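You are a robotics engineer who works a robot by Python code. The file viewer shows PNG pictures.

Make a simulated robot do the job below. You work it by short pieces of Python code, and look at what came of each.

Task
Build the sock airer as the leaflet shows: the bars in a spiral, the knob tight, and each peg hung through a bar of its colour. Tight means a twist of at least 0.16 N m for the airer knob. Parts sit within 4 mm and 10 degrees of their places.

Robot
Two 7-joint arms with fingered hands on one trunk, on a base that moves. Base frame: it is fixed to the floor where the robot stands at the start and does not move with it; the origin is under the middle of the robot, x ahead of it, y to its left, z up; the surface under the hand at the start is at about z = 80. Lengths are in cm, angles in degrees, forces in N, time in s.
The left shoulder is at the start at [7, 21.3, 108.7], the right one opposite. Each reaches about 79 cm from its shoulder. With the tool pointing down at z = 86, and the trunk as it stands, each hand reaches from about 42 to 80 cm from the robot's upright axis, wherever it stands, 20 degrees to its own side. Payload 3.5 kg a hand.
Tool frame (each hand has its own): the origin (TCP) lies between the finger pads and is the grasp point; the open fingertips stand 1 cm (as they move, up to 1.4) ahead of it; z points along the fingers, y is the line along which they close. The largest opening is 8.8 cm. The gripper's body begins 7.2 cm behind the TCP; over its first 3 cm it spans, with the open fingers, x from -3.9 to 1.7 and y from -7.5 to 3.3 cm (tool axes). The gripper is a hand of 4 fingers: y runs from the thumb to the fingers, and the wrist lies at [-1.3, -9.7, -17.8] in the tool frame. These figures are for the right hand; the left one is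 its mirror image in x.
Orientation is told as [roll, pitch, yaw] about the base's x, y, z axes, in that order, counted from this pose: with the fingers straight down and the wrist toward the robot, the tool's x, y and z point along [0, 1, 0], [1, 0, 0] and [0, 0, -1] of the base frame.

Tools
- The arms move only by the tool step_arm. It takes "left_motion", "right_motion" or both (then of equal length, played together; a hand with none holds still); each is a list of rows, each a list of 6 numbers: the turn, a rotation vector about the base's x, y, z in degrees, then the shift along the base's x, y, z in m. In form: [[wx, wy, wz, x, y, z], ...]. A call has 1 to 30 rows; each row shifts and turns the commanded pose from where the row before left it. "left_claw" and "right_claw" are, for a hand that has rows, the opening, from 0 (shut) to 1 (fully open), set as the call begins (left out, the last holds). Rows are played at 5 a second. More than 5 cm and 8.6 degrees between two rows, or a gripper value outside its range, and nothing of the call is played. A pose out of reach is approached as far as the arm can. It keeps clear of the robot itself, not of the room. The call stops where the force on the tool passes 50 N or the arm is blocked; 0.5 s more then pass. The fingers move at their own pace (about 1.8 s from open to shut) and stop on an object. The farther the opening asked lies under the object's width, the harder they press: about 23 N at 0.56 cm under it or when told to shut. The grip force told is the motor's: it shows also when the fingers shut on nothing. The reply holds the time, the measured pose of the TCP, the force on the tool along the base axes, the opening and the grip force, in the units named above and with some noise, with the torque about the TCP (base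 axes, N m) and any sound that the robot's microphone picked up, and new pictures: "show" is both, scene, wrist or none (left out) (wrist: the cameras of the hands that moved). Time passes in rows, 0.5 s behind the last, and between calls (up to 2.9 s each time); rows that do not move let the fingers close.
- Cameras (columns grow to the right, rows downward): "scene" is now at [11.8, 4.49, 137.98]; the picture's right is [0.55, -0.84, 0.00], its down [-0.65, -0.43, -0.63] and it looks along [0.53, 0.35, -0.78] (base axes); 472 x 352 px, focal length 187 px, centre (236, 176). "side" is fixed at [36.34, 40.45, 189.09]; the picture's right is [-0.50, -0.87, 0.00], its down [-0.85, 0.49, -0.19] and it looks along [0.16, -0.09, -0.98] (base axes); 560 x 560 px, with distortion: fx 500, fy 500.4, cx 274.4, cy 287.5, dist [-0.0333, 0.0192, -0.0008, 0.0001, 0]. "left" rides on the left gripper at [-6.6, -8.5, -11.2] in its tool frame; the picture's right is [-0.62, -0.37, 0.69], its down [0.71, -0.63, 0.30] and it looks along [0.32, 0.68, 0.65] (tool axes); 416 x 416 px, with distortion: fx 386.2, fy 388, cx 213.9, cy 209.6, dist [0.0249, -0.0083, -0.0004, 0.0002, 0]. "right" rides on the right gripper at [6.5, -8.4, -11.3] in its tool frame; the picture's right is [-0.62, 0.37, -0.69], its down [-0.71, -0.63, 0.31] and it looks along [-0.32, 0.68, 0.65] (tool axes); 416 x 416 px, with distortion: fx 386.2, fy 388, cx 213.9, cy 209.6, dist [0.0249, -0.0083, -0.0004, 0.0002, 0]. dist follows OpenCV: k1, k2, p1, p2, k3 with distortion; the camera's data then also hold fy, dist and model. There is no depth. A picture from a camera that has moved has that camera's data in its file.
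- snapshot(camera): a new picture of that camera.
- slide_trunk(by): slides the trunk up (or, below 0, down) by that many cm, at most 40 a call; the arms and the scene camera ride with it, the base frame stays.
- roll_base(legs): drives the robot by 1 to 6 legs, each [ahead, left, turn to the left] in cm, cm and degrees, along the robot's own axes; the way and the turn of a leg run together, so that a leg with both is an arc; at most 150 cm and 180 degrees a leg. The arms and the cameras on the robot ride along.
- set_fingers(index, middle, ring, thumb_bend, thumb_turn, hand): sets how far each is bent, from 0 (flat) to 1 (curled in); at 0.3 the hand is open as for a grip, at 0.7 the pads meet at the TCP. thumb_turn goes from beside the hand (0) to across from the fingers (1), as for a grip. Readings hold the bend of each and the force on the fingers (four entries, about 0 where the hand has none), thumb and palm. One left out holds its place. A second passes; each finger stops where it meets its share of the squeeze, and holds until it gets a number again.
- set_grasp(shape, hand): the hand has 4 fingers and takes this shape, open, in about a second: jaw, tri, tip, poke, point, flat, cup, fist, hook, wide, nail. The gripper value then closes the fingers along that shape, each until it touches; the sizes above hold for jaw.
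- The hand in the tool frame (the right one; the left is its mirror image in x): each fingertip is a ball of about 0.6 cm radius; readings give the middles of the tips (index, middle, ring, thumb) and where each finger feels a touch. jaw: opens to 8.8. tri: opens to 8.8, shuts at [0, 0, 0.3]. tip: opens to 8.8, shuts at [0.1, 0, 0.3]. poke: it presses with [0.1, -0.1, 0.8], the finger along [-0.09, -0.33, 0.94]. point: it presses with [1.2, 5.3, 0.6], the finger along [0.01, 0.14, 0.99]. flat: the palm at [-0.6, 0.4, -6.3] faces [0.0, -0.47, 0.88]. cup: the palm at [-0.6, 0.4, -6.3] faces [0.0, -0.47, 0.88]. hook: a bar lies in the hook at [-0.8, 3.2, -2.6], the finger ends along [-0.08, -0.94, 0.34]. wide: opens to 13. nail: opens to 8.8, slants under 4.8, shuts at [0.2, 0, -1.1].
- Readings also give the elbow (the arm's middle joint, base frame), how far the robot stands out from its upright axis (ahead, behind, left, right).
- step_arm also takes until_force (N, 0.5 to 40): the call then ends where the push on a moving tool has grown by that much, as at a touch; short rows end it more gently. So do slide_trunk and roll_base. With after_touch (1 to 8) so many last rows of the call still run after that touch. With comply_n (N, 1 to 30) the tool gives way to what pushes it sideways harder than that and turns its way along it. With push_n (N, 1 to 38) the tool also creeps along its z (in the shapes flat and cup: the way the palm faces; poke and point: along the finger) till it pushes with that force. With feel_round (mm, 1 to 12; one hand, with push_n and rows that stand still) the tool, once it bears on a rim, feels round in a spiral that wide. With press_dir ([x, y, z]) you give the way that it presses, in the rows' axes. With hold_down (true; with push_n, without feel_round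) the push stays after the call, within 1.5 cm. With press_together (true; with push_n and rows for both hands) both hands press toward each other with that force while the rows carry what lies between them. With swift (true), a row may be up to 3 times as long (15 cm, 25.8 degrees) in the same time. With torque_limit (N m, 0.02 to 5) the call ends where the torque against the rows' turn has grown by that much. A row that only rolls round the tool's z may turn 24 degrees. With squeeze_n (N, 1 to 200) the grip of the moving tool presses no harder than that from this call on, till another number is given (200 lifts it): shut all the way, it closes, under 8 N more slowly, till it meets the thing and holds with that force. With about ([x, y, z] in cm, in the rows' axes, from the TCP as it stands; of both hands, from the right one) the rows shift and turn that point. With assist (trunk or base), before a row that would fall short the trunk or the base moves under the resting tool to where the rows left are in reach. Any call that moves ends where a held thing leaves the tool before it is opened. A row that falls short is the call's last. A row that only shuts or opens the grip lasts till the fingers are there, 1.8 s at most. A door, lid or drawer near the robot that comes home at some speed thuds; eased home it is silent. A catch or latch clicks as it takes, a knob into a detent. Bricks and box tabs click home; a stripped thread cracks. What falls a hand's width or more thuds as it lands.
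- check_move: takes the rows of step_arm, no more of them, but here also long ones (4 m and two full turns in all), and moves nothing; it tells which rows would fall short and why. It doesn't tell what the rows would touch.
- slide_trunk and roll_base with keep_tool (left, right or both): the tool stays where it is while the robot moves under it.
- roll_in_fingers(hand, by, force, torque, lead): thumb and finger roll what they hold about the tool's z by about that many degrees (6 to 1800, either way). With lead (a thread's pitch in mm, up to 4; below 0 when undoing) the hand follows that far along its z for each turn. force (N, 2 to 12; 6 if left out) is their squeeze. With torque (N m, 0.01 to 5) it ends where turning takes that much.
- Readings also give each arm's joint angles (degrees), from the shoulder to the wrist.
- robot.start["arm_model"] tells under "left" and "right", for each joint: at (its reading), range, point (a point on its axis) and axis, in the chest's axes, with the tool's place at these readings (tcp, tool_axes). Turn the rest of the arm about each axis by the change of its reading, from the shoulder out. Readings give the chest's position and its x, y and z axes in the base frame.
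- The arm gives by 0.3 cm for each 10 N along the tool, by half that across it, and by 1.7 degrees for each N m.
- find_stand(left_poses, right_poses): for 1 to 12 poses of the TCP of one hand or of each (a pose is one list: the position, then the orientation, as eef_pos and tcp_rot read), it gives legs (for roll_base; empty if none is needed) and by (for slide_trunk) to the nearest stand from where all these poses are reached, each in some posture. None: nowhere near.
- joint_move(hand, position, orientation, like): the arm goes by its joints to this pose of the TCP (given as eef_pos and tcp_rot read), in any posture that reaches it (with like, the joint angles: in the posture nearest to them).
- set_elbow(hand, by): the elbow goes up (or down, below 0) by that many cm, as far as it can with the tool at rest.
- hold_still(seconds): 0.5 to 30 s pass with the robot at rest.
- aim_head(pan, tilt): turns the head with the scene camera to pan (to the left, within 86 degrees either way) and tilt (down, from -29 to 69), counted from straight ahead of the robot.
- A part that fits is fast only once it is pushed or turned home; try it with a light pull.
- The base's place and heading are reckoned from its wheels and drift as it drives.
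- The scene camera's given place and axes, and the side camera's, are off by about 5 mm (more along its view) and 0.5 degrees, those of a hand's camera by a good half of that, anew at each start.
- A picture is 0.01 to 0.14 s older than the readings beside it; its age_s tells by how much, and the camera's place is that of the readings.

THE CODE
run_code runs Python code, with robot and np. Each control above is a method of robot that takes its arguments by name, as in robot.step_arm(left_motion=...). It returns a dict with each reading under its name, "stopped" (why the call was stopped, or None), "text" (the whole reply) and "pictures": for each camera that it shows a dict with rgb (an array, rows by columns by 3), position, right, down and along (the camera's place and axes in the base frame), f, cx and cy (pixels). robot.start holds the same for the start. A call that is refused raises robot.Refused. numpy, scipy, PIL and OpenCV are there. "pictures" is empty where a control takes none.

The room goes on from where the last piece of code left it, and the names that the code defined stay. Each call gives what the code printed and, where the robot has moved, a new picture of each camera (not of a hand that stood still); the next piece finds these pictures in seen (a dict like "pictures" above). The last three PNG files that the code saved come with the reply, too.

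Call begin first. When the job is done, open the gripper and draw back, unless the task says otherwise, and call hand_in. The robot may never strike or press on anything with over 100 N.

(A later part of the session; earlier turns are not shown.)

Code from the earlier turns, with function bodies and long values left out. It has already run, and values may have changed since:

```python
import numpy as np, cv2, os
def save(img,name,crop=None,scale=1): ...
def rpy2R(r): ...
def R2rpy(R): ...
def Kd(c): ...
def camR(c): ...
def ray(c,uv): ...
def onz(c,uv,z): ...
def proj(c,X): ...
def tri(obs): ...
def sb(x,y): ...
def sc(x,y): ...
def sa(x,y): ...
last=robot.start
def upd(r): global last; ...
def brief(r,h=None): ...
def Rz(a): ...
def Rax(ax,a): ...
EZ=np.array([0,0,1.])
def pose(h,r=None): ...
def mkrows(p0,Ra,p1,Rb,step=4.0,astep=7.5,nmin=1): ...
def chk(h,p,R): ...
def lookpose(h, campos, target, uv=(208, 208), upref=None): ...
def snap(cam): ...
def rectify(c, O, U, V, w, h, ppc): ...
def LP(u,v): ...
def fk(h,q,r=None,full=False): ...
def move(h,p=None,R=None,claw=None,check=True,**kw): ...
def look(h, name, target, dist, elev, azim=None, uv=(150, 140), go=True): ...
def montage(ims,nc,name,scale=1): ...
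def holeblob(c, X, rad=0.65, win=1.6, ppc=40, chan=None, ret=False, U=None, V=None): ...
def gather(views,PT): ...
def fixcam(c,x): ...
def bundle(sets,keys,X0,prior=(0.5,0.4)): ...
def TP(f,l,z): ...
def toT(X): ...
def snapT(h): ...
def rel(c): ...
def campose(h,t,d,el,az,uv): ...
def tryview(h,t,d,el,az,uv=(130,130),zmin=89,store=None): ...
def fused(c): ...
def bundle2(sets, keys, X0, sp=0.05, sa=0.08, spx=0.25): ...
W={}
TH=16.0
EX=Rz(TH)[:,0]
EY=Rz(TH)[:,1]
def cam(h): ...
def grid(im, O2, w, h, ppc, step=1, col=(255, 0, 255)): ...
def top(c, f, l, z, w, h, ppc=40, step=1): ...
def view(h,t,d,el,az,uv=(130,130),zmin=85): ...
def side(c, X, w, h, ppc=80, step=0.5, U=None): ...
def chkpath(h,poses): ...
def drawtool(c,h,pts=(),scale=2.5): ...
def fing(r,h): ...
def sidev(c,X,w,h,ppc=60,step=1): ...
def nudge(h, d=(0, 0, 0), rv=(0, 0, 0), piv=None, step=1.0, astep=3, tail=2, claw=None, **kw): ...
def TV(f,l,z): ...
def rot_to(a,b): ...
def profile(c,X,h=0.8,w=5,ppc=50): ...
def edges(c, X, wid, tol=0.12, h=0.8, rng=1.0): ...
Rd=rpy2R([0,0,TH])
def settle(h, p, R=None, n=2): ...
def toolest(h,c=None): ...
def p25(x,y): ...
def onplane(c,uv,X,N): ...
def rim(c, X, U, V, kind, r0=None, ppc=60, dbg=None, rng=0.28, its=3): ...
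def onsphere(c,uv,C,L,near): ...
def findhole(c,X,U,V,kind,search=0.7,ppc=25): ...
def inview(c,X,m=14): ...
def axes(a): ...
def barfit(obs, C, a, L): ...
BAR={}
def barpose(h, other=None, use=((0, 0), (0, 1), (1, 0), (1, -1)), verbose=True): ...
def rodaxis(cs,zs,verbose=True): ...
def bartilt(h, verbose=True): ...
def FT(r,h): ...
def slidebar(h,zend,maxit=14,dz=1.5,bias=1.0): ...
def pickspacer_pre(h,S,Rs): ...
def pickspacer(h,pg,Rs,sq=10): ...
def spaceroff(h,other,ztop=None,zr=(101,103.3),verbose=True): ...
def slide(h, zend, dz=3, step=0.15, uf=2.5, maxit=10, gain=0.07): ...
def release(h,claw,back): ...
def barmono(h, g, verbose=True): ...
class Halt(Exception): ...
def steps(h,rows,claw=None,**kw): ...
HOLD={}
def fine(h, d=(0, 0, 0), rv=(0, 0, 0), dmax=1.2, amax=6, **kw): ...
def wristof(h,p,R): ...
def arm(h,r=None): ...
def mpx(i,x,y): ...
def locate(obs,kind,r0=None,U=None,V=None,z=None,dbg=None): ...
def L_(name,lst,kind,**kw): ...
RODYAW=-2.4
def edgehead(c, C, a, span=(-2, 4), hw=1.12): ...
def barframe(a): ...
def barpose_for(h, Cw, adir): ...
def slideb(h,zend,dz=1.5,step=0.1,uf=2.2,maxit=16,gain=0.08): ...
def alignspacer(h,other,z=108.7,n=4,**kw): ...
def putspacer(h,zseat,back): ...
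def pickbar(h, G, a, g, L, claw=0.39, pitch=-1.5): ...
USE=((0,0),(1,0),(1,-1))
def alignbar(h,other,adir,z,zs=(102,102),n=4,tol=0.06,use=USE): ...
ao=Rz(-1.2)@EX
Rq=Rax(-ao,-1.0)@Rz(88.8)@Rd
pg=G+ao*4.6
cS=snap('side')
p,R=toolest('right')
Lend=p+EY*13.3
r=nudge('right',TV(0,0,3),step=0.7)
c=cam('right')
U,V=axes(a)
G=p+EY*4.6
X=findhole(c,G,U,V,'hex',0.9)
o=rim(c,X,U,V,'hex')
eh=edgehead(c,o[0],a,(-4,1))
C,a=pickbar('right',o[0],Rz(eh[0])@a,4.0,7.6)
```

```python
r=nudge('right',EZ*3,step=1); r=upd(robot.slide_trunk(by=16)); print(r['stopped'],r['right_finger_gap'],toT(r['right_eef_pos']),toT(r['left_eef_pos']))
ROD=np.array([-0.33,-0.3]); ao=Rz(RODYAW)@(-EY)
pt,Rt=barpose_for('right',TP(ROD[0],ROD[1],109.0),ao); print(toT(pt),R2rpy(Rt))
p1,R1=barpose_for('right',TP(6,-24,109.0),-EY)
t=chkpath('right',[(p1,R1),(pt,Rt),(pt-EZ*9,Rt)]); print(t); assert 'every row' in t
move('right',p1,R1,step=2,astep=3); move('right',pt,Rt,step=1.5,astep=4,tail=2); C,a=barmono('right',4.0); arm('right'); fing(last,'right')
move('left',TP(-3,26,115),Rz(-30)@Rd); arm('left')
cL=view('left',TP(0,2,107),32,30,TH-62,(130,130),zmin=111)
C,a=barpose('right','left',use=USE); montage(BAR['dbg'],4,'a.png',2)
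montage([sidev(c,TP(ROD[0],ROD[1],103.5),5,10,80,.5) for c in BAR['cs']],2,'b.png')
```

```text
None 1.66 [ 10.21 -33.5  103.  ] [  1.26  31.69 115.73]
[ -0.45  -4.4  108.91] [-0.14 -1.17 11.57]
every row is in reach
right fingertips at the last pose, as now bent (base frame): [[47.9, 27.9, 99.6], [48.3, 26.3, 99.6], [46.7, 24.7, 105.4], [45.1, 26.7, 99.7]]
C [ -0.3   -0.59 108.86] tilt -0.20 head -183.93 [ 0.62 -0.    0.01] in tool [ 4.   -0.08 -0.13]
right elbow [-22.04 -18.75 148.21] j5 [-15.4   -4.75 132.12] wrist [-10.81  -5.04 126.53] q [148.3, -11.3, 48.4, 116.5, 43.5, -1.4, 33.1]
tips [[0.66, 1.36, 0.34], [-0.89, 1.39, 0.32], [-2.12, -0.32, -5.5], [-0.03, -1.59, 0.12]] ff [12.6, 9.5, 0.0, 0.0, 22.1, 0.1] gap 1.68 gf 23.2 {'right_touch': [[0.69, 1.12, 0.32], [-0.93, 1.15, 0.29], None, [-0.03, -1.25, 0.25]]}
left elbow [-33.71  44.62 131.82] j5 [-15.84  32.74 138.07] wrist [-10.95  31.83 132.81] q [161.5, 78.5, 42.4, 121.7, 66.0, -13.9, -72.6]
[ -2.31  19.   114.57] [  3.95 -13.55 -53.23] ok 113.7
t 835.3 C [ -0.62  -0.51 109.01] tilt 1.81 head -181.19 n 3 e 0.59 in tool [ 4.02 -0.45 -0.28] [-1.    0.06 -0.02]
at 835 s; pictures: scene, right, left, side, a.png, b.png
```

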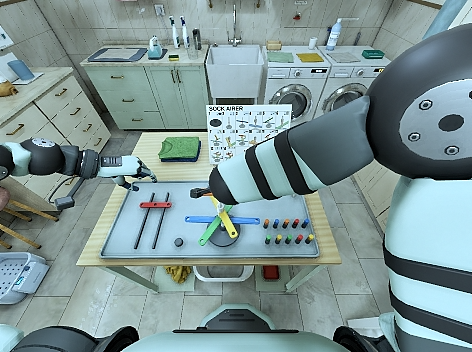

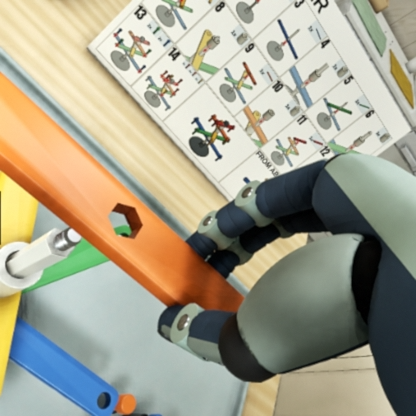

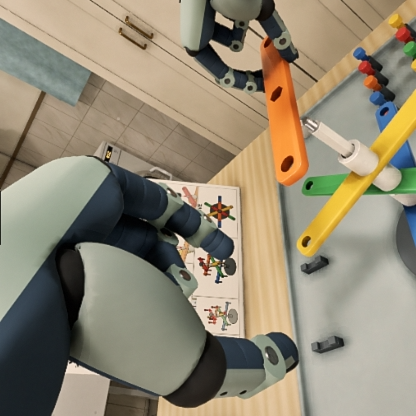

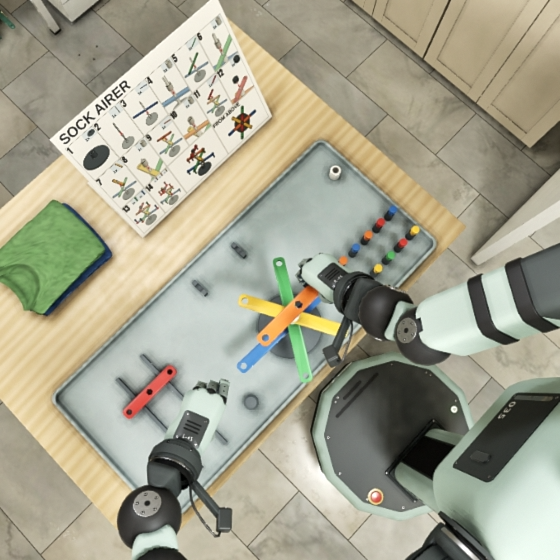

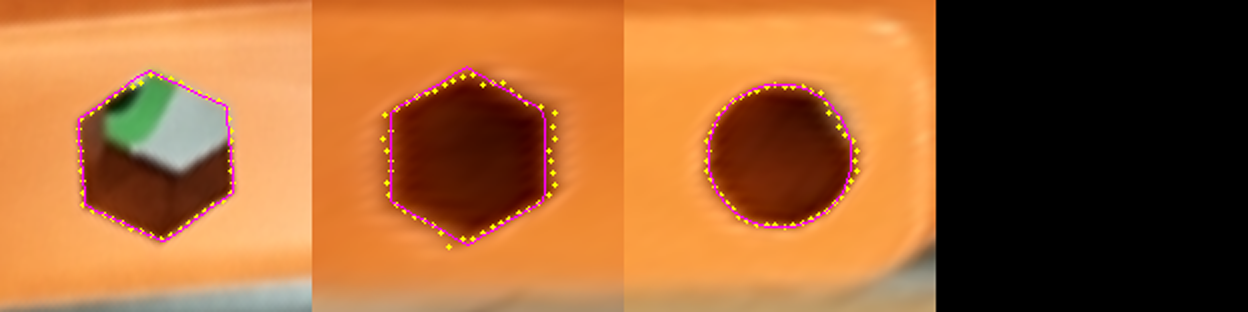

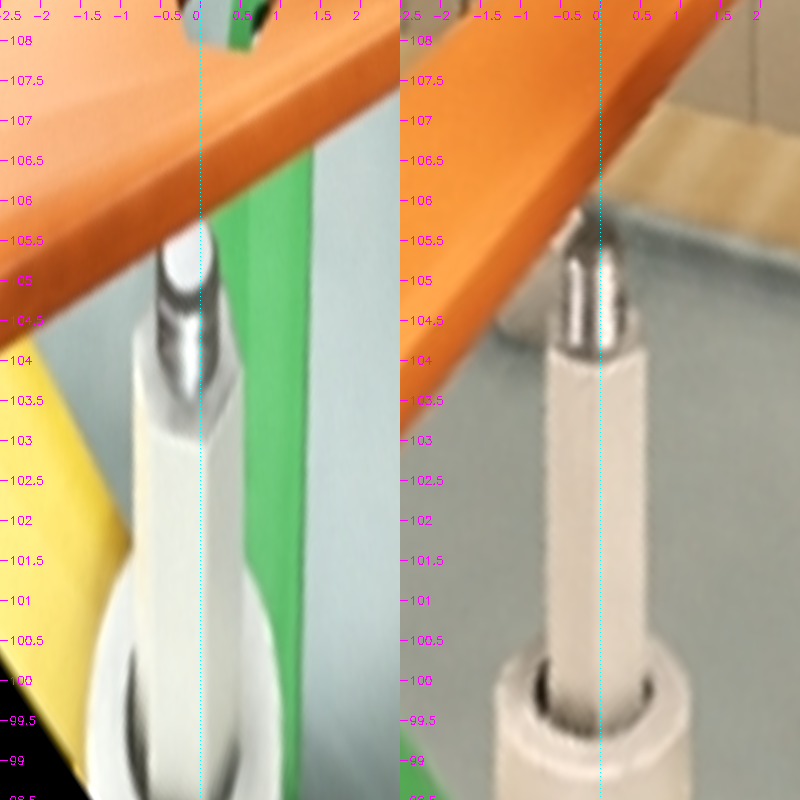

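```python
ROD=np.array([-0.39,-0.12])
ok=alignbar('right','left',ao+EZ*0.008,106.8,zs=(102.3,101.8),n=5); print(ok)
if ok:
    r=nudge('right',-EZ*3.0,step=0.1,until_force=1.8,tail=0); brief(r,'right')
montage([sidev(c,TP(ROD[0],ROD[1],103.5),5,10,90,.5) for c in (cam('right'),cam('left'))],2,'b.png')
```

```text
t 835.3 C [ -0.61  -0.51 109.01] tilt 1.83 head -181.18 n 3 e 0.57 in tool [ 4.02 -0.45 -0.28] [-1.    0.06 -0.02]
  axis [-0.39 -0.12] d [ 0.22  0.39 -2.21] rv [ 1.33  0.31 -1.22]
t 836.8 C [ -0.09  -0.13 106.97] tilt 0.99 head -188.19 n 3 e 0.29 in tool [ 4.09 -0.04 -0.21] [-1.   -0.05 -0.03]
  rod -0.06 1.38 1.36 22.4
  rod -0.04 1.22 1.22 14.2
  axis [-0.37 -0.06] d [-0.28  0.07 -0.17] rv [0.51 0.17 5.79]
t 838.1 C [ -0.39  -0.05 106.91] tilt 0.67 head -180.63 n 3 e 0.18 in tool [ 4.04 -0.13 -0.21] [-1.   -0.02 -0.04]
  rod -0.07 1.32 1.33 18.4
  rod -0.04 1.22 1.22 11.7
  axis [-0.38 -0.05] d [ 0.01  0.   -0.11] rv [ 0.21  0.04 -1.77]
t 839.1 C [ -0.37  -0.17 106.79] tilt 0.18 head -182.67 n 3 e 0.02 in tool [ 4.05 -0.14 -0.21] [-1.   -0.02 -0.04]
  rod -0.04 1.34 1.33 19.2
  rod -0.04 1.22 1.22 12.3
  axis [-0.36 -0.09] d [0.01 0.08 0.01] rv [-0.27 -0.06  0.27]
t 839.8 C [ -0.32  -0.26 106.74] tilt 0.77 head -181.05 n 3 e 0.41 in tool [ 3.96 -0.12 -0.06] [-1.    0.01 -0.05]
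  rod 0.06 1.34 1.33 19.7
  rod -0.04 1.22 1.22 12.4
  axis [-0.31 -0.21] d [0.01 0.05 0.06] rv [ 0.3   0.06 -1.35]
t 840.5 C [ -0.42  -0.08 106.85] tilt 0.00 head -182.55 n 3 e 0.06 in tool [ 3.98 -0.18 -0.15] [-1.    0.01 -0.04]
  rod -0.03 1.36 1.34 20.5
  rod -0.04 1.22 1.22 13.1
  axis [-0.36 -0.1 ] d [ 0.06 -0.02 -0.05] rv [-0.44 -0.11  0.15]
True
right pos [46.85, 27.35, 103.52] rot [2.0, -0.9, 13.1] F [0.4, -0.8, -0.2] T [-0.01, 0.0, -0.03] gap 1.71 gf 23.6 q [137.8, -11.8, 47.2, 116.5, 45.0, 9.5, 34.0]
at 847 s; pictures: scene, right, side, b.png
```

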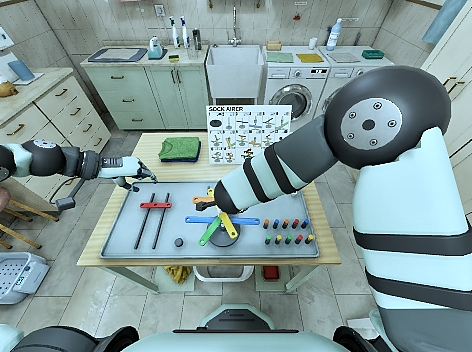

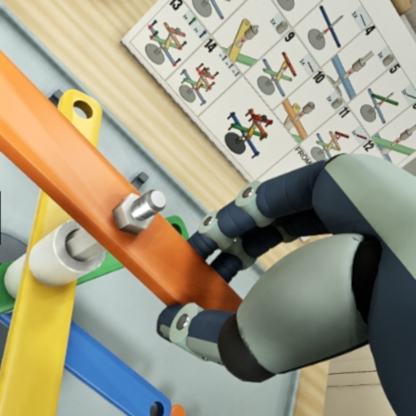

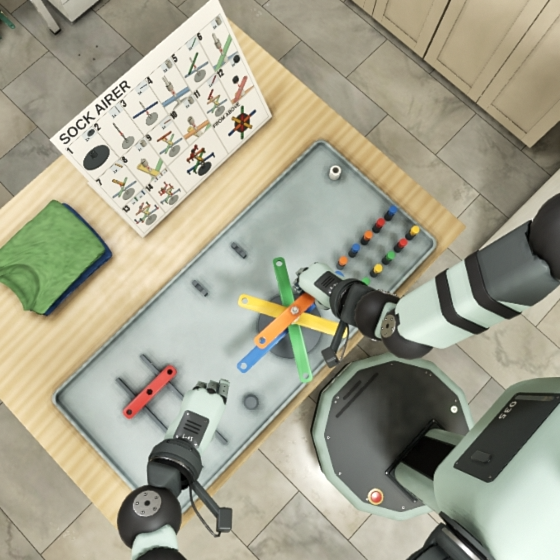

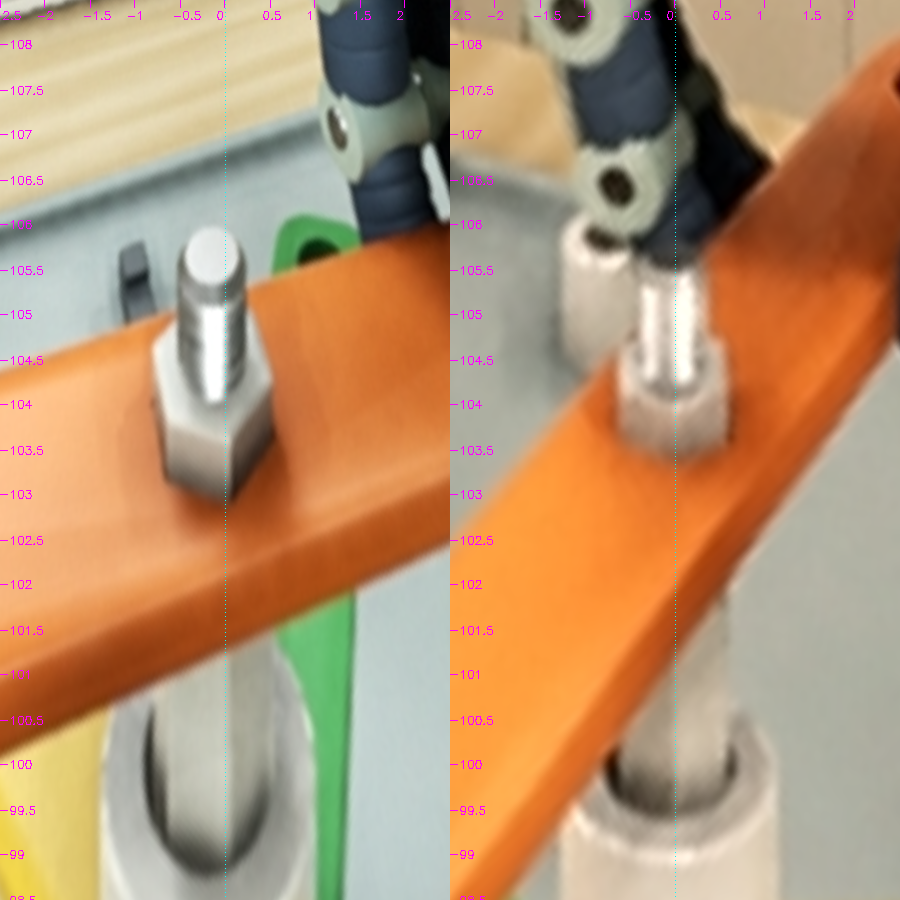

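```python
p,R=toolest('right'); zc=(p+R@BAR['C'])[2]; print(zc,p[2])
ok=slideb('right',p[2]-(zc-100.8),maxit=6); print(ok); assert ok
HOLD['right']=None
r=steps('right',[[0]*6]*4,claw=0.42); r=nudge('right',ao*1.5+EZ*4,step=1)
move('right',TP(5,-22,107),Rd,step=2.5)
upd(robot.set_grasp(shape='tip',hand='right'))
cL=view('left',TP(ROD[0],ROD[1],104.5),25,8,TH-88,(130,130),zmin=100)
save(sidev(cL,TP(ROD[0],ROD[1],100),10,12,60,1),'c.png')
RsR=Rax(EX,35)@Rd
upd(robot.slide_trunk(by=-4,keep_tool='left'))
move('right',TP(14,-30,100),RsR,step=3,astep=6); arm('right')
S4=W['sp4']+TV(0.16,-0.38,0); S4[2]=83.37
pg,S=pickspacer_pre('right',S4,RsR); arm('right')
```

```text
103.80432320189958 103.51618047011758
  tcp [ -0.3   -3.99 103.53] F [ 0.6  -0.15 -0.27] T [-0.02, 0.03, 0.02]
  tcp [ -0.39  -4.05 102.08] F [ 0.22 -0.64 -0.06] T [0.0, 0.0, -0.07]
  tcp [ -0.56  -4.07 100.47] F [ 0.77 -0.04  0.1 ] T [0.01, 0.01, -0.03]
True
[  5.15  10.92 104.44] [  6.37 -35.45 -80.01] ok 102.6
right elbow [-19.96 -48.12 129.69] j5 [ -1.39 -43.59 118.12] wrist [  4.09 -41.51 113.88] q [121.7, 48.6, 27.9, 89.9, 1.5, -13.8, -25.4]
[ 16.73 -32.78  83.37] (np.float64(0.9446521213139082), np.float64(0.0), np.float64(0.05232276663853219)) [ 16.7  -32.77  83.37]
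right elbow [-15.3  -44.94 118.86] j5 [  1.21 -45.89 103.83] wrist [  7.01 -44.28  99.82] q [90.5, 40.7, 33.6, 61.9, -15.4, -18.6, -25.5]
at 871 s; pictures: scene, right, left, side, c.png, a.png
```

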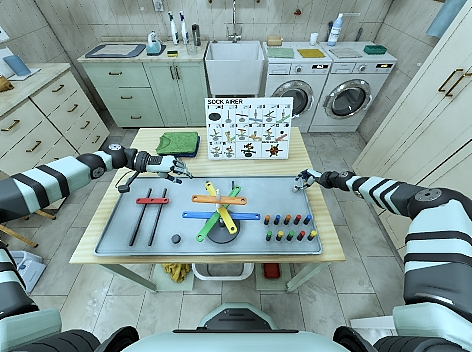

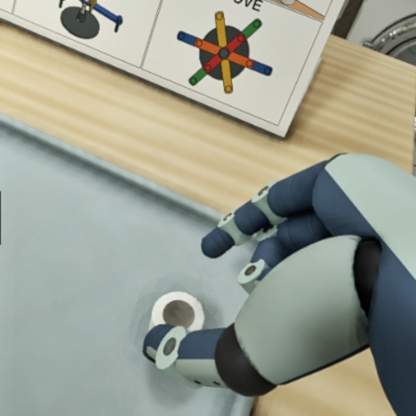

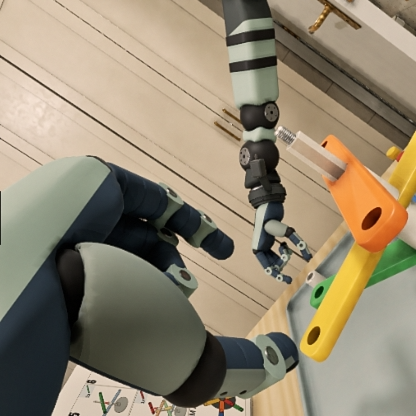

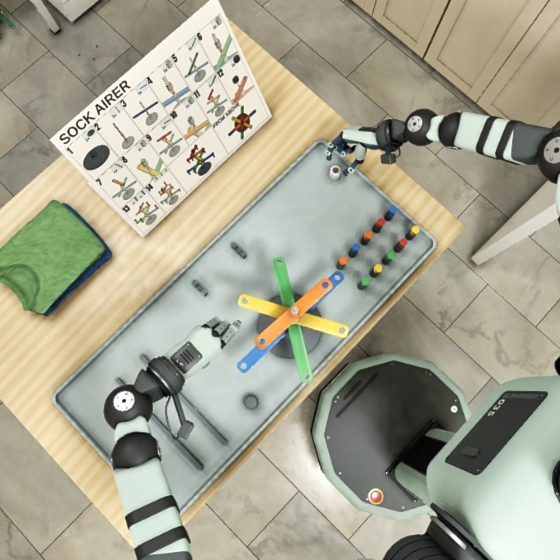

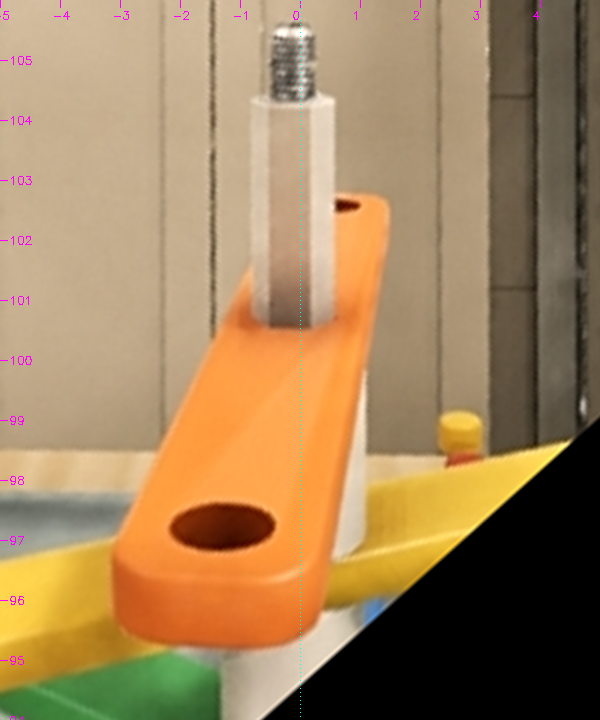

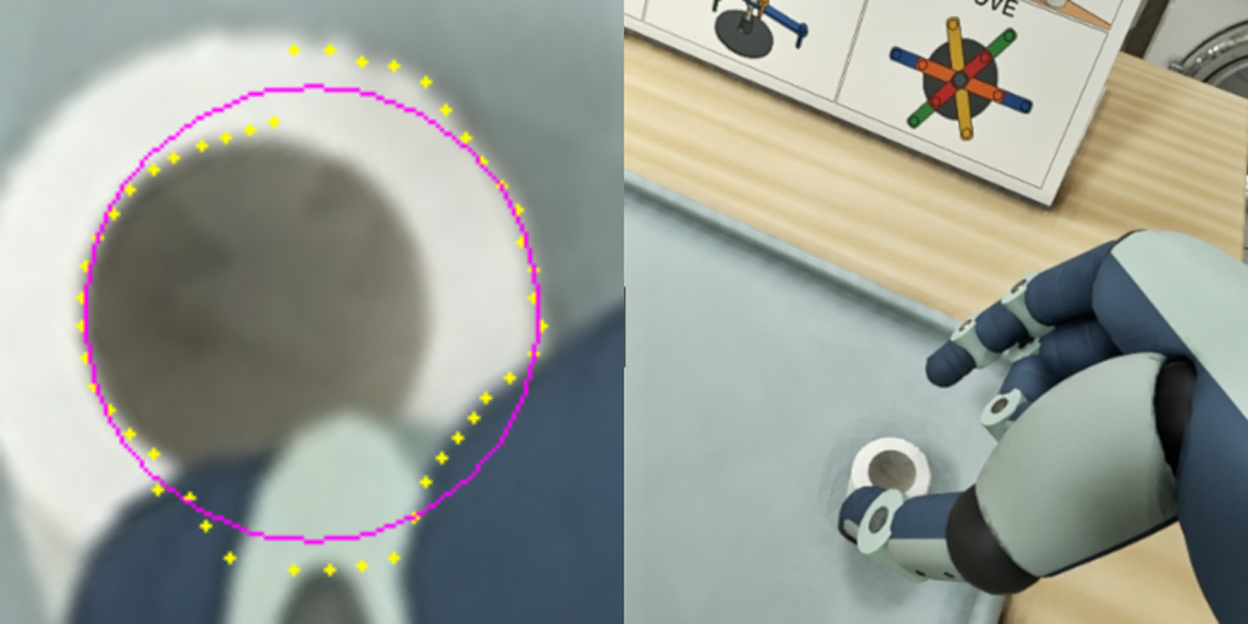

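```python
o=rim(cam('right'),TP(16.73,-32.55,83.37),-EY,EX,'round',r0=0.72,rng=0.18); print(toT(o[0]),o[1:]); assert abs(o[1]-0.72)<0.04
pg=o[0]-EZ*1.15-RsR@[0,0,0.28]
pickspacer('right',pg,RsR); assert 1.6<last['right_finger_gap']<2.5; HOLD['right']=1.4
move('right',TP(10,-26,109),RsR,step=3)
ROD=np.array([-0.33,-0.08])
pt=TP(ROD[0],ROD[1],106.5+1.65)-RsR@[0,0,0.28]
r=move('right',pt,RsR,step=2.5,tail=2); arm('right')
ok=alignspacer('right','left',zr=(101.5,103.3)); print(ok)
```

```text
[ 16.75 -32.54  83.37] (np.float64(0.7238189692472621), np.float64(0.0), np.float64(0.005936981866989488))
[ 16.73 -32.66  82.42] [ 16.75 -32.71  82.45]
tips [[-0.02, 1.49, 0.36], [-0.69, -0.26, -4.58], [-2.09, -0.62, -5.09], [-0.01, -1.5, 0.12]] ff [8.5, 0.0, 0.0, 0.0, 8.4, 0.1] gap 2.11 gf 10.3 {'right_touch': [[0.0, 1.07, 0.18], None, None, [0.18, -1.01, 0.23]]}
[-0.11  0.03  0.01]
tips [[-0.02, 1.49, 0.36], [-0.73, -0.16, -4.92], [-2.05, -0.31, -5.56], [-0.01, -1.5, 0.12]] ff [8.5, 0.0, 0.0, 0.0, 8.5, 0.1] gap 2.13 gf 10.1 {'right_touch': [[-0.01, 1.1, 0.19], None, None, [0.05, -1.18, 0.23]]}
[-0.39 -0.01 -0.04]
right elbow [-17.83 -31.95 141.49] j5 [-12.29 -14.7  128.42] wrist [ -9.97 -11.72 122.25] q [138.2, 14.1, 50.1, 124.5, 25.3, 20.5, 26.5]
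top z 109.29 H [ 0.29  0.01  1.24 21.78] O [-0.24 -0.53 -0.01  2.42  2.48  1.4  25.73  4.67 10.93] off [ 0.38 -0.23]
top z 108.66 H [ 0.07  0.08  1.22 14.35] O [ 0.09 -0.14 -0.01  2.4   2.38  1.4  31.18 14.5  11.73] off [0.01 0.01]
True
at 887 s; pictures: scene, right, side, a.png, b.png
```

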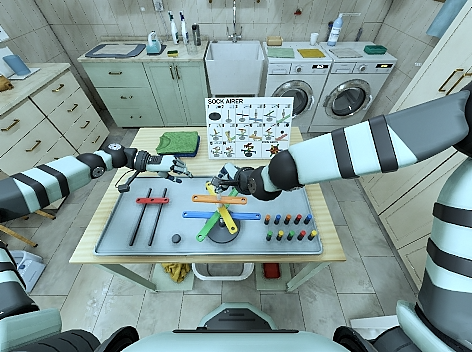

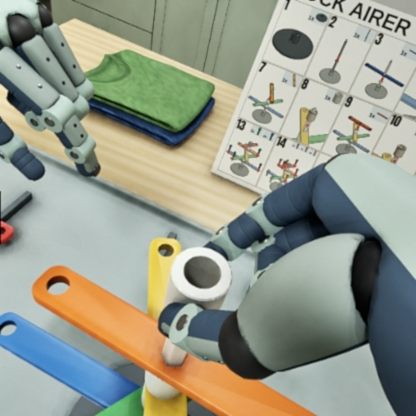

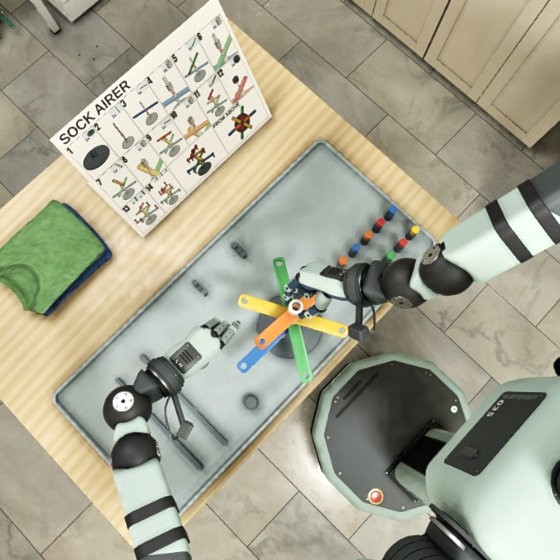

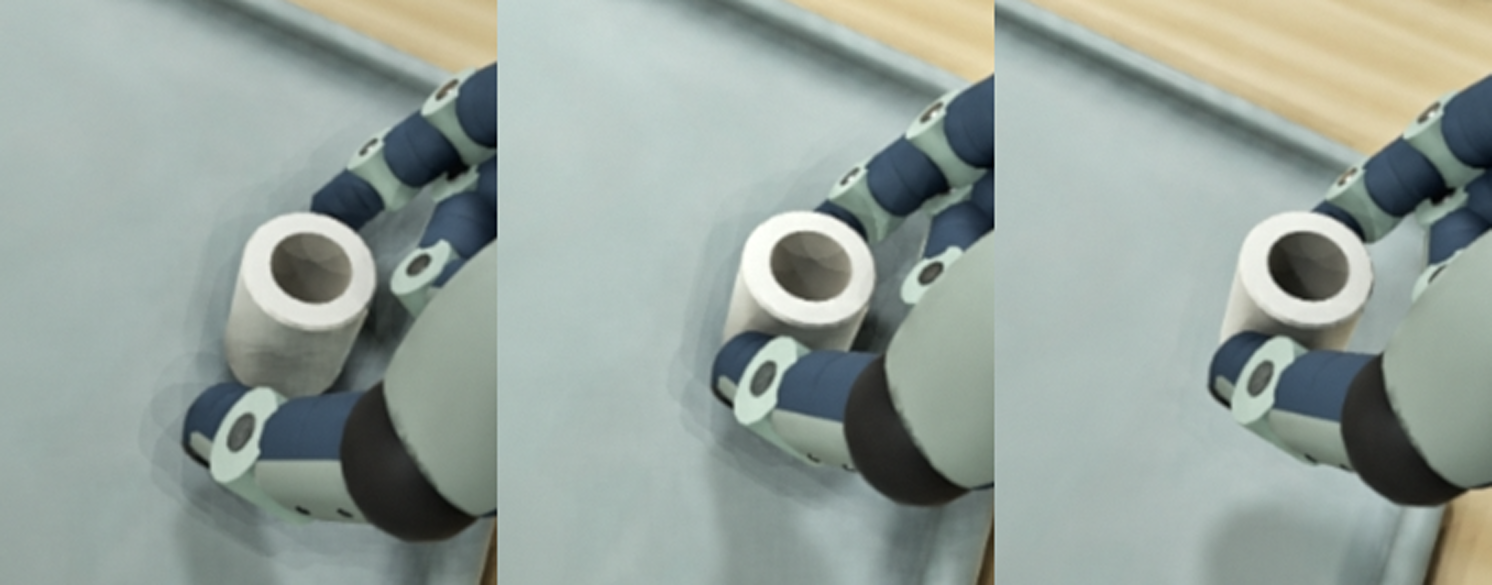

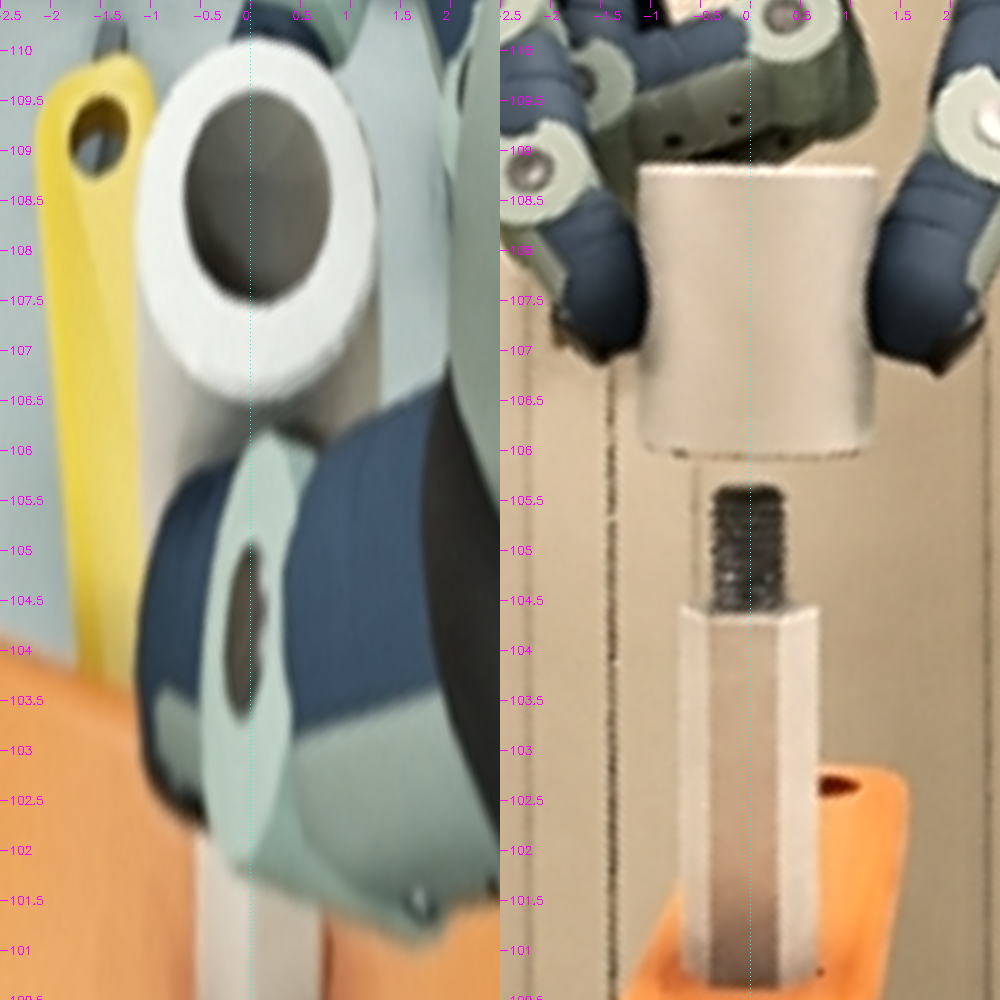

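```python
nudge('right',TV(0.08,0,0))
putspacer('right',100.75,TV(0,-4,3))
move('right',TP(2,-24,110),Rz(40)@Rd)
save(sidev(cam('left'),TP(ROD[0],ROD[1],102),8,9,90,.5),'c.png')
move('left',TP(6,24,108),Rz(-30)@Rd); 
r=upd(robot.roll_base(legs=[[-7,6,0]])); print(r['stopped'],r['robot x, y, heading'],r['trunk travel left (down, up)']); arm('left');arm('right')
move('left',TP(8,33,100),Rd); upd(robot.set_grasp(shape='tri',hand='left'))
ar=Rz(60+RODYAW)@EY
Rr_=Rz(57.6)@Rd; pr=TP(-0.4,0,108)+ar*4.9
print(chkpath('left',[(TP(10.9,35.7,82.5),Rd),(TP(0,20,109),Rd),(pr,Rr_),(pr-EZ*4,Rr_)]))
```

```text
tcp [ -0.35  -0.01 104.8 ] F [-0.09 -0.09 -0.22]
  tcp [ -0.51  -0.17 102.7 ] F [-0.05 -0.08 -0.02]
seat 102.39 102.62186758554867 True
None [-5.21, 17.27, 15.8] [-77.1, 6.9]
left elbow [-33.84  47.13 131.29] j5 [-13.87  37.09 131.17] wrist [ -9.05  36.2  125.86] q [139.7, 62.2, 46.2, 104.5, 48.7, -13.7, -73.8]
right elbow [-33.99 -38.61 140.85] j5 [-16.86 -26.86 132.63] wrist [-11.93 -24.82 127.74] q [155.5, 40.0, 25.0, 118.3, 22.0, -15.5, -54.3]
left hand would fall short: row 8 (row 8: the arm would meet the robot's body; short by 0.9 cm and 3.0 degrees; another posture of the arm reaches the last pose; with assist the robot looks for a place from which the rows are in reach)
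left fingertips at the last pose, as now bent (base frame): [[43.1, 37.2, 103.7], [41.5, 37.1, 103.6], [38.8, 32.7, 108.6], [39.6, 27.9, 103.9]]
at 915 s; pictures: scene, right, left, side, c.png
```

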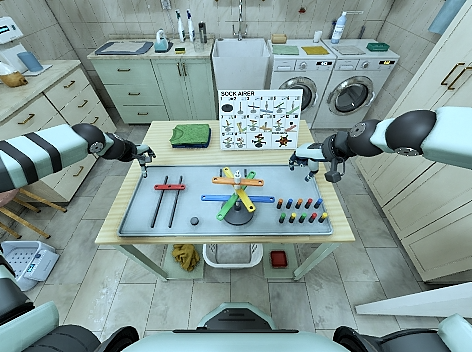

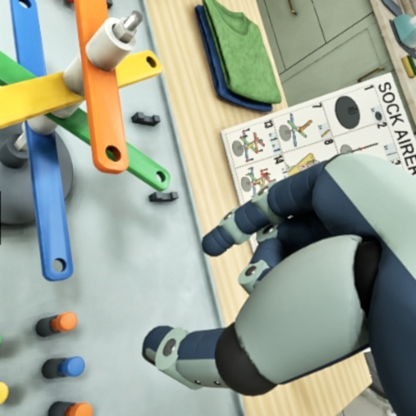

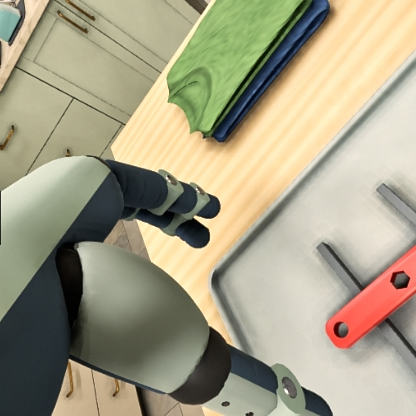

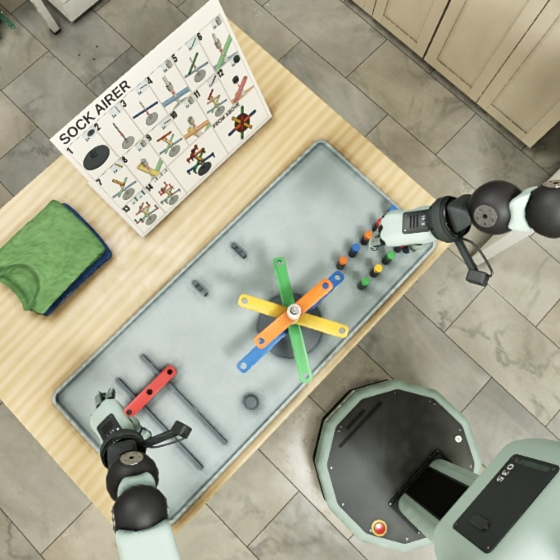

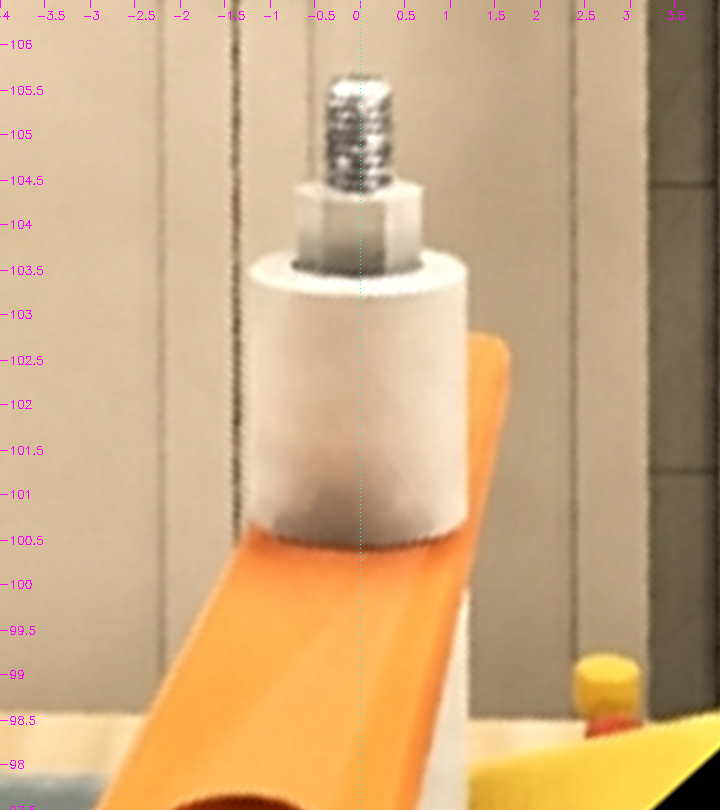

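```python
C,a=pickbar('left',W['reC'],EY,4.85,5.8); HOLD['left']=0.9
r=nudge('left',EZ*6,step=1)
p1,R1=barpose_for('left',TP(2,18,109.0),EY); move('left',p1,R1,step=2.5,astep=3); C,a=barmono('left',4.85); arm('left')
pt,Rt=barpose_for('left',TP(ROD[0],ROD[1],109.0),ar); print(toT(pt),R2rpy(Rt))
print(chkpath('left',[(pt,Rt),(pt-EZ*5.5,Rt)]))
```

```text
left elbow [-22.32  40.49 121.29] j5 [ -3.88  37.39 109.05] wrist [  0.41  36.98 103.24] q [96.7, 42.8, 43.8, 69.7, 19.1, 3.7, -54.4]
hole [10.9  30.79 82.6 ] [ 0.62 -0.21  0.  ] [-0.15  1.16  0.01]
bar top in tool [ 0.02  0.01 -0.19] None
tips [[-0.71, 1.57, 0.33], [0.69, 1.48, 0.35], [2.12, -0.5, -5.27], [0.07, -1.51, 0.19]] ff [12.2, 9.6, 0.1, 0.1, 21.8, 0.0] gap 1.75 gf 23.0 {'left_touch': [[-0.81, 1.3, 0.25], [0.87, 1.19, 0.34], None, [0.04, -1.03, 0.18]]}
C [11.03 30.84 82.64] tilt -1.48 head 2.07 [ 0.62 -2.37  0.01] in tool [-4.78  0.15 -0.24]
C [11.07 30.82 84.41] tilt 0.87 head 2.28 [ 0.62 -2.37  0.01] in tool [-4.79  0.16 -0.04]
tips [[-0.71, 1.57, 0.33], [0.69, 1.48, 0.35], [2.09, -0.42, -5.52], [0.07, -1.51, 0.19]] ff [11.9, 9.9, 0.1, 0.0, 21.8, 0.0] gap 1.69 gf 23.6 {'left_touch': [[-0.65, 1.27, 0.33], [0.81, 1.24, 0.28], None, [0.05, -1.08, 0.16]]}
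C [11.08 30.8  84.41] tilt 0.88 head 2.25 [ 0.62 -2.35  0.01] in tool [-4.79  0.16 -0.04]
C [  2.01  17.81 109.2 ] tilt -1.47 head -1.28 [ 0.62 -0.67  0.01] in tool [-4.84  0.07 -0.16]
left elbow [-27.64  41.09 135.34] j5 [-12.23  25.12 132.66] wrist [ -8.28  24.44 126.64] q [132.4, 45.0, 55.5, 108.7, 56.8, 6.6, -30.5]
[ -4.39   2.56 108.89] [ 0.6  -1.85 72.16]
left hand would fall short: row 3, 4 (row 3: the arm would meet the robot's body; short by 2.2 cm and 6.0 degrees; no clear posture reaches the last pose from here; it does with the base -7.1 cm ahead and -7.1 to the left; it does with the tool turned by [-14.0, 5.0, 0.0] degrees about the base axes; with assist the robot looks for a place from which the rows are in reach)
left fingertips at the last pose, as now bent (base frame): [[42.1, 33.8, 103.2], [40.8, 34.1, 103.2], [39.0, 32.7, 108.9], [40.7, 31.1, 103.2]]
at 932 s; pictures: scene, left, side
```

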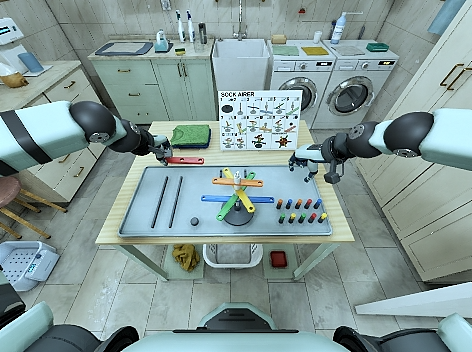

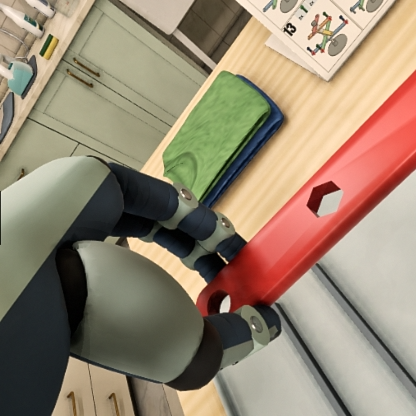

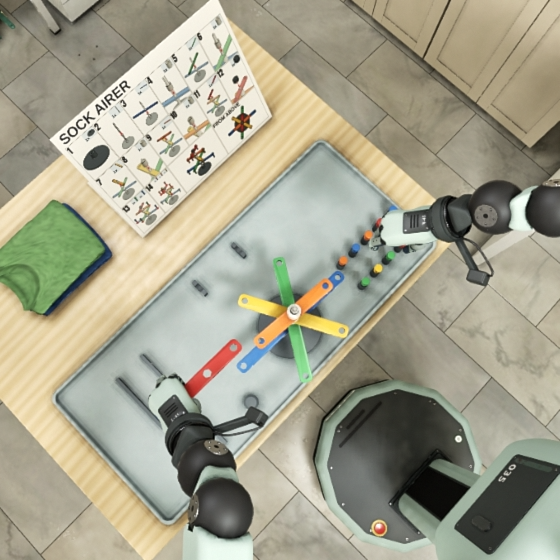

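```python
move('right',TP(0,-26,114),Rz(70)@Rd)
nudge('left',TV(2,8,1),step=2)
r=upd(robot.roll_base(legs=[[-3,-11,0]])); print(r['stopped'],r['robot x, y, heading'],r['left_finger_gap']); arm('left')
pt,Rt=barpose_for('left',TP(ROD[0],ROD[1],109.0),ar)
t=chkpath('left',[(pt,Rt),(pt-EZ*5.5,Rt)]); print(t)
if 'every row' in t:
    move('left',pt,Rt,step=1.5,astep=4,tail=2); C,a=barmono('left',4.85); arm('left'); fing(last,'left')
    for az in (105,95):
        p,R=campose('right',TP(0,0,106),32,25,TH+az,(130,130)); print(toT(p),toT(wristof('right',p,R)),chk('right',p,R)['text'][:120])
```

```text
None [-4.98, 5.86, 15.3] 1.7
left elbow [-32.95  33.02 133.46] j5 [-13.72  21.62 133.18] wrist [ -9.23  21.26 127.53] q [133.8, 53.1, 52.7, 99.2, 55.0, 0.7, -46.8]
every row is in reach
left fingertips at the last pose, as now bent (base frame): [[42.3, 33.8, 103.1], [40.7, 34.2, 103.2], [39.0, 32.7, 108.9], [40.7, 31.0, 103.2]]
C [ -0.43   0.03 109.08] tilt 0.96 head 57.90 [ 0.62 -0.41  0.01] in tool [-4.84  0.11 -0.08]
left elbow [-26.61   7.38 140.84] j5 [-15.63  -9.29 130.76] wrist [-11.15  -5.51 126.53] q [135.9, -2.3, 47.9, 94.3, 79.6, -19.2, 43.8]
tips [[-0.71, 1.45, 0.36], [0.85, 1.37, 0.27], [2.21, -0.35, -5.52], [-0.1, -1.6, 0.3]] ff [9.0, 5.8, 0.1, 0.1, 14.4, 0.0] gap 1.65 gf 15.9 {'left_touch': [[-0.68, 1.21, 0.39], [0.89, 1.1, 0.28], None, [-0.06, -1.19, 0.35]]}
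[ 10.21 -14.55 112.31] [ 15.55 -28.76 125.81] right hand would fall short: row 3, 4 (row 3: the arm is stretched; short by 0.7 cm and 1.0 degrees; no clear posture re
[  7.53 -16.1  112.31] [ 10.32 -31.03 125.81] right hand would fall short: row 3 (row 3: the arm is stretched; short by 0.4 cm and 1.0 degrees; the last pose is in re
at 941 s; pictures: scene, right, left, side
```

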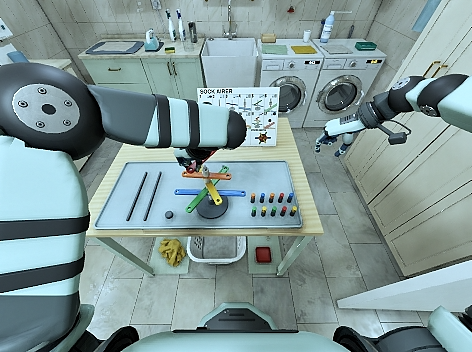

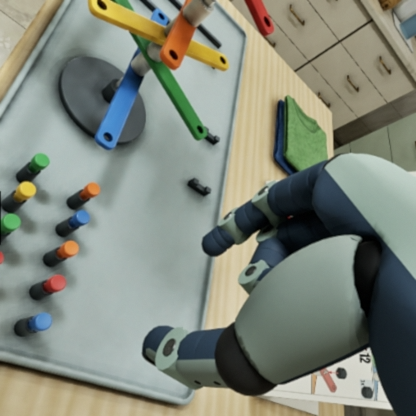

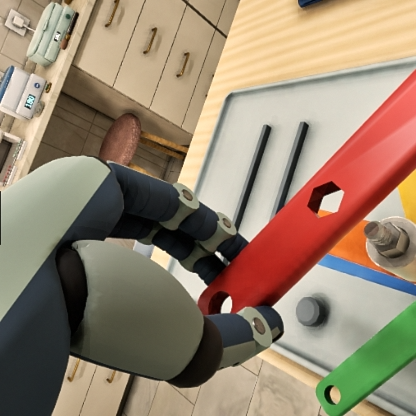

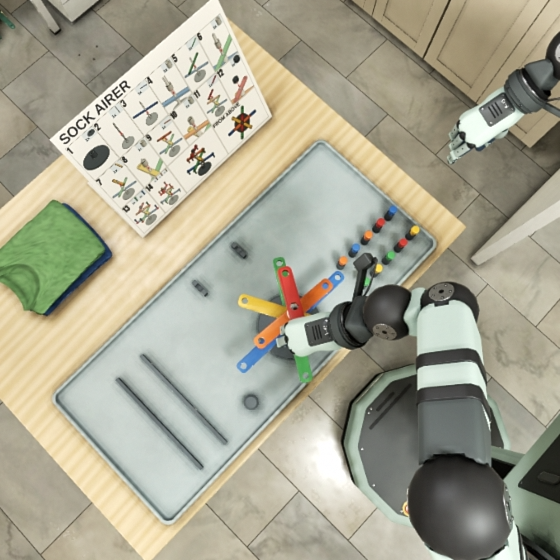

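```python
cR=view('right',TP(0,0,106),30,22,TH+86,(130,130),zmin=107)
C,a=barpose('left','right',use=USE); cL,cR=BAR['cs']; montage(BAR['dbg'],4,'a.png',2)
im=rectify(cL,TP(ROD[0],ROD[1],104.4),Rz(RODYAW)@(-EY),Rz(RODYAW)@EX,3,3,150)
t=np.radians(np.arange(7)*60+30); cv2.polylines(im,[np.c_[225+0.69*150*np.cos(t),225-0.69*150*np.sin(t)].astype(np.int32)],True,(255,0,255),1)
montage([im]+[sidev(c,TP(ROD[0],ROD[1],104),3,5,150,.5) for c in (cL,cR)],3,'b.png')
```

```text
[  5.02 -15.54 110.67] [ -5.2  -22.83 108.56] ok 109.5
t 944.0 C [ -0.49  -0.01 108.73] tilt 4.27 head 59.08 n 3 e 0.12 in tool [-4.77  0.09  0.15] [ 1.   -0.05 -0.06]
at 944 s; pictures: scene, right, side, a.png, b.png
```

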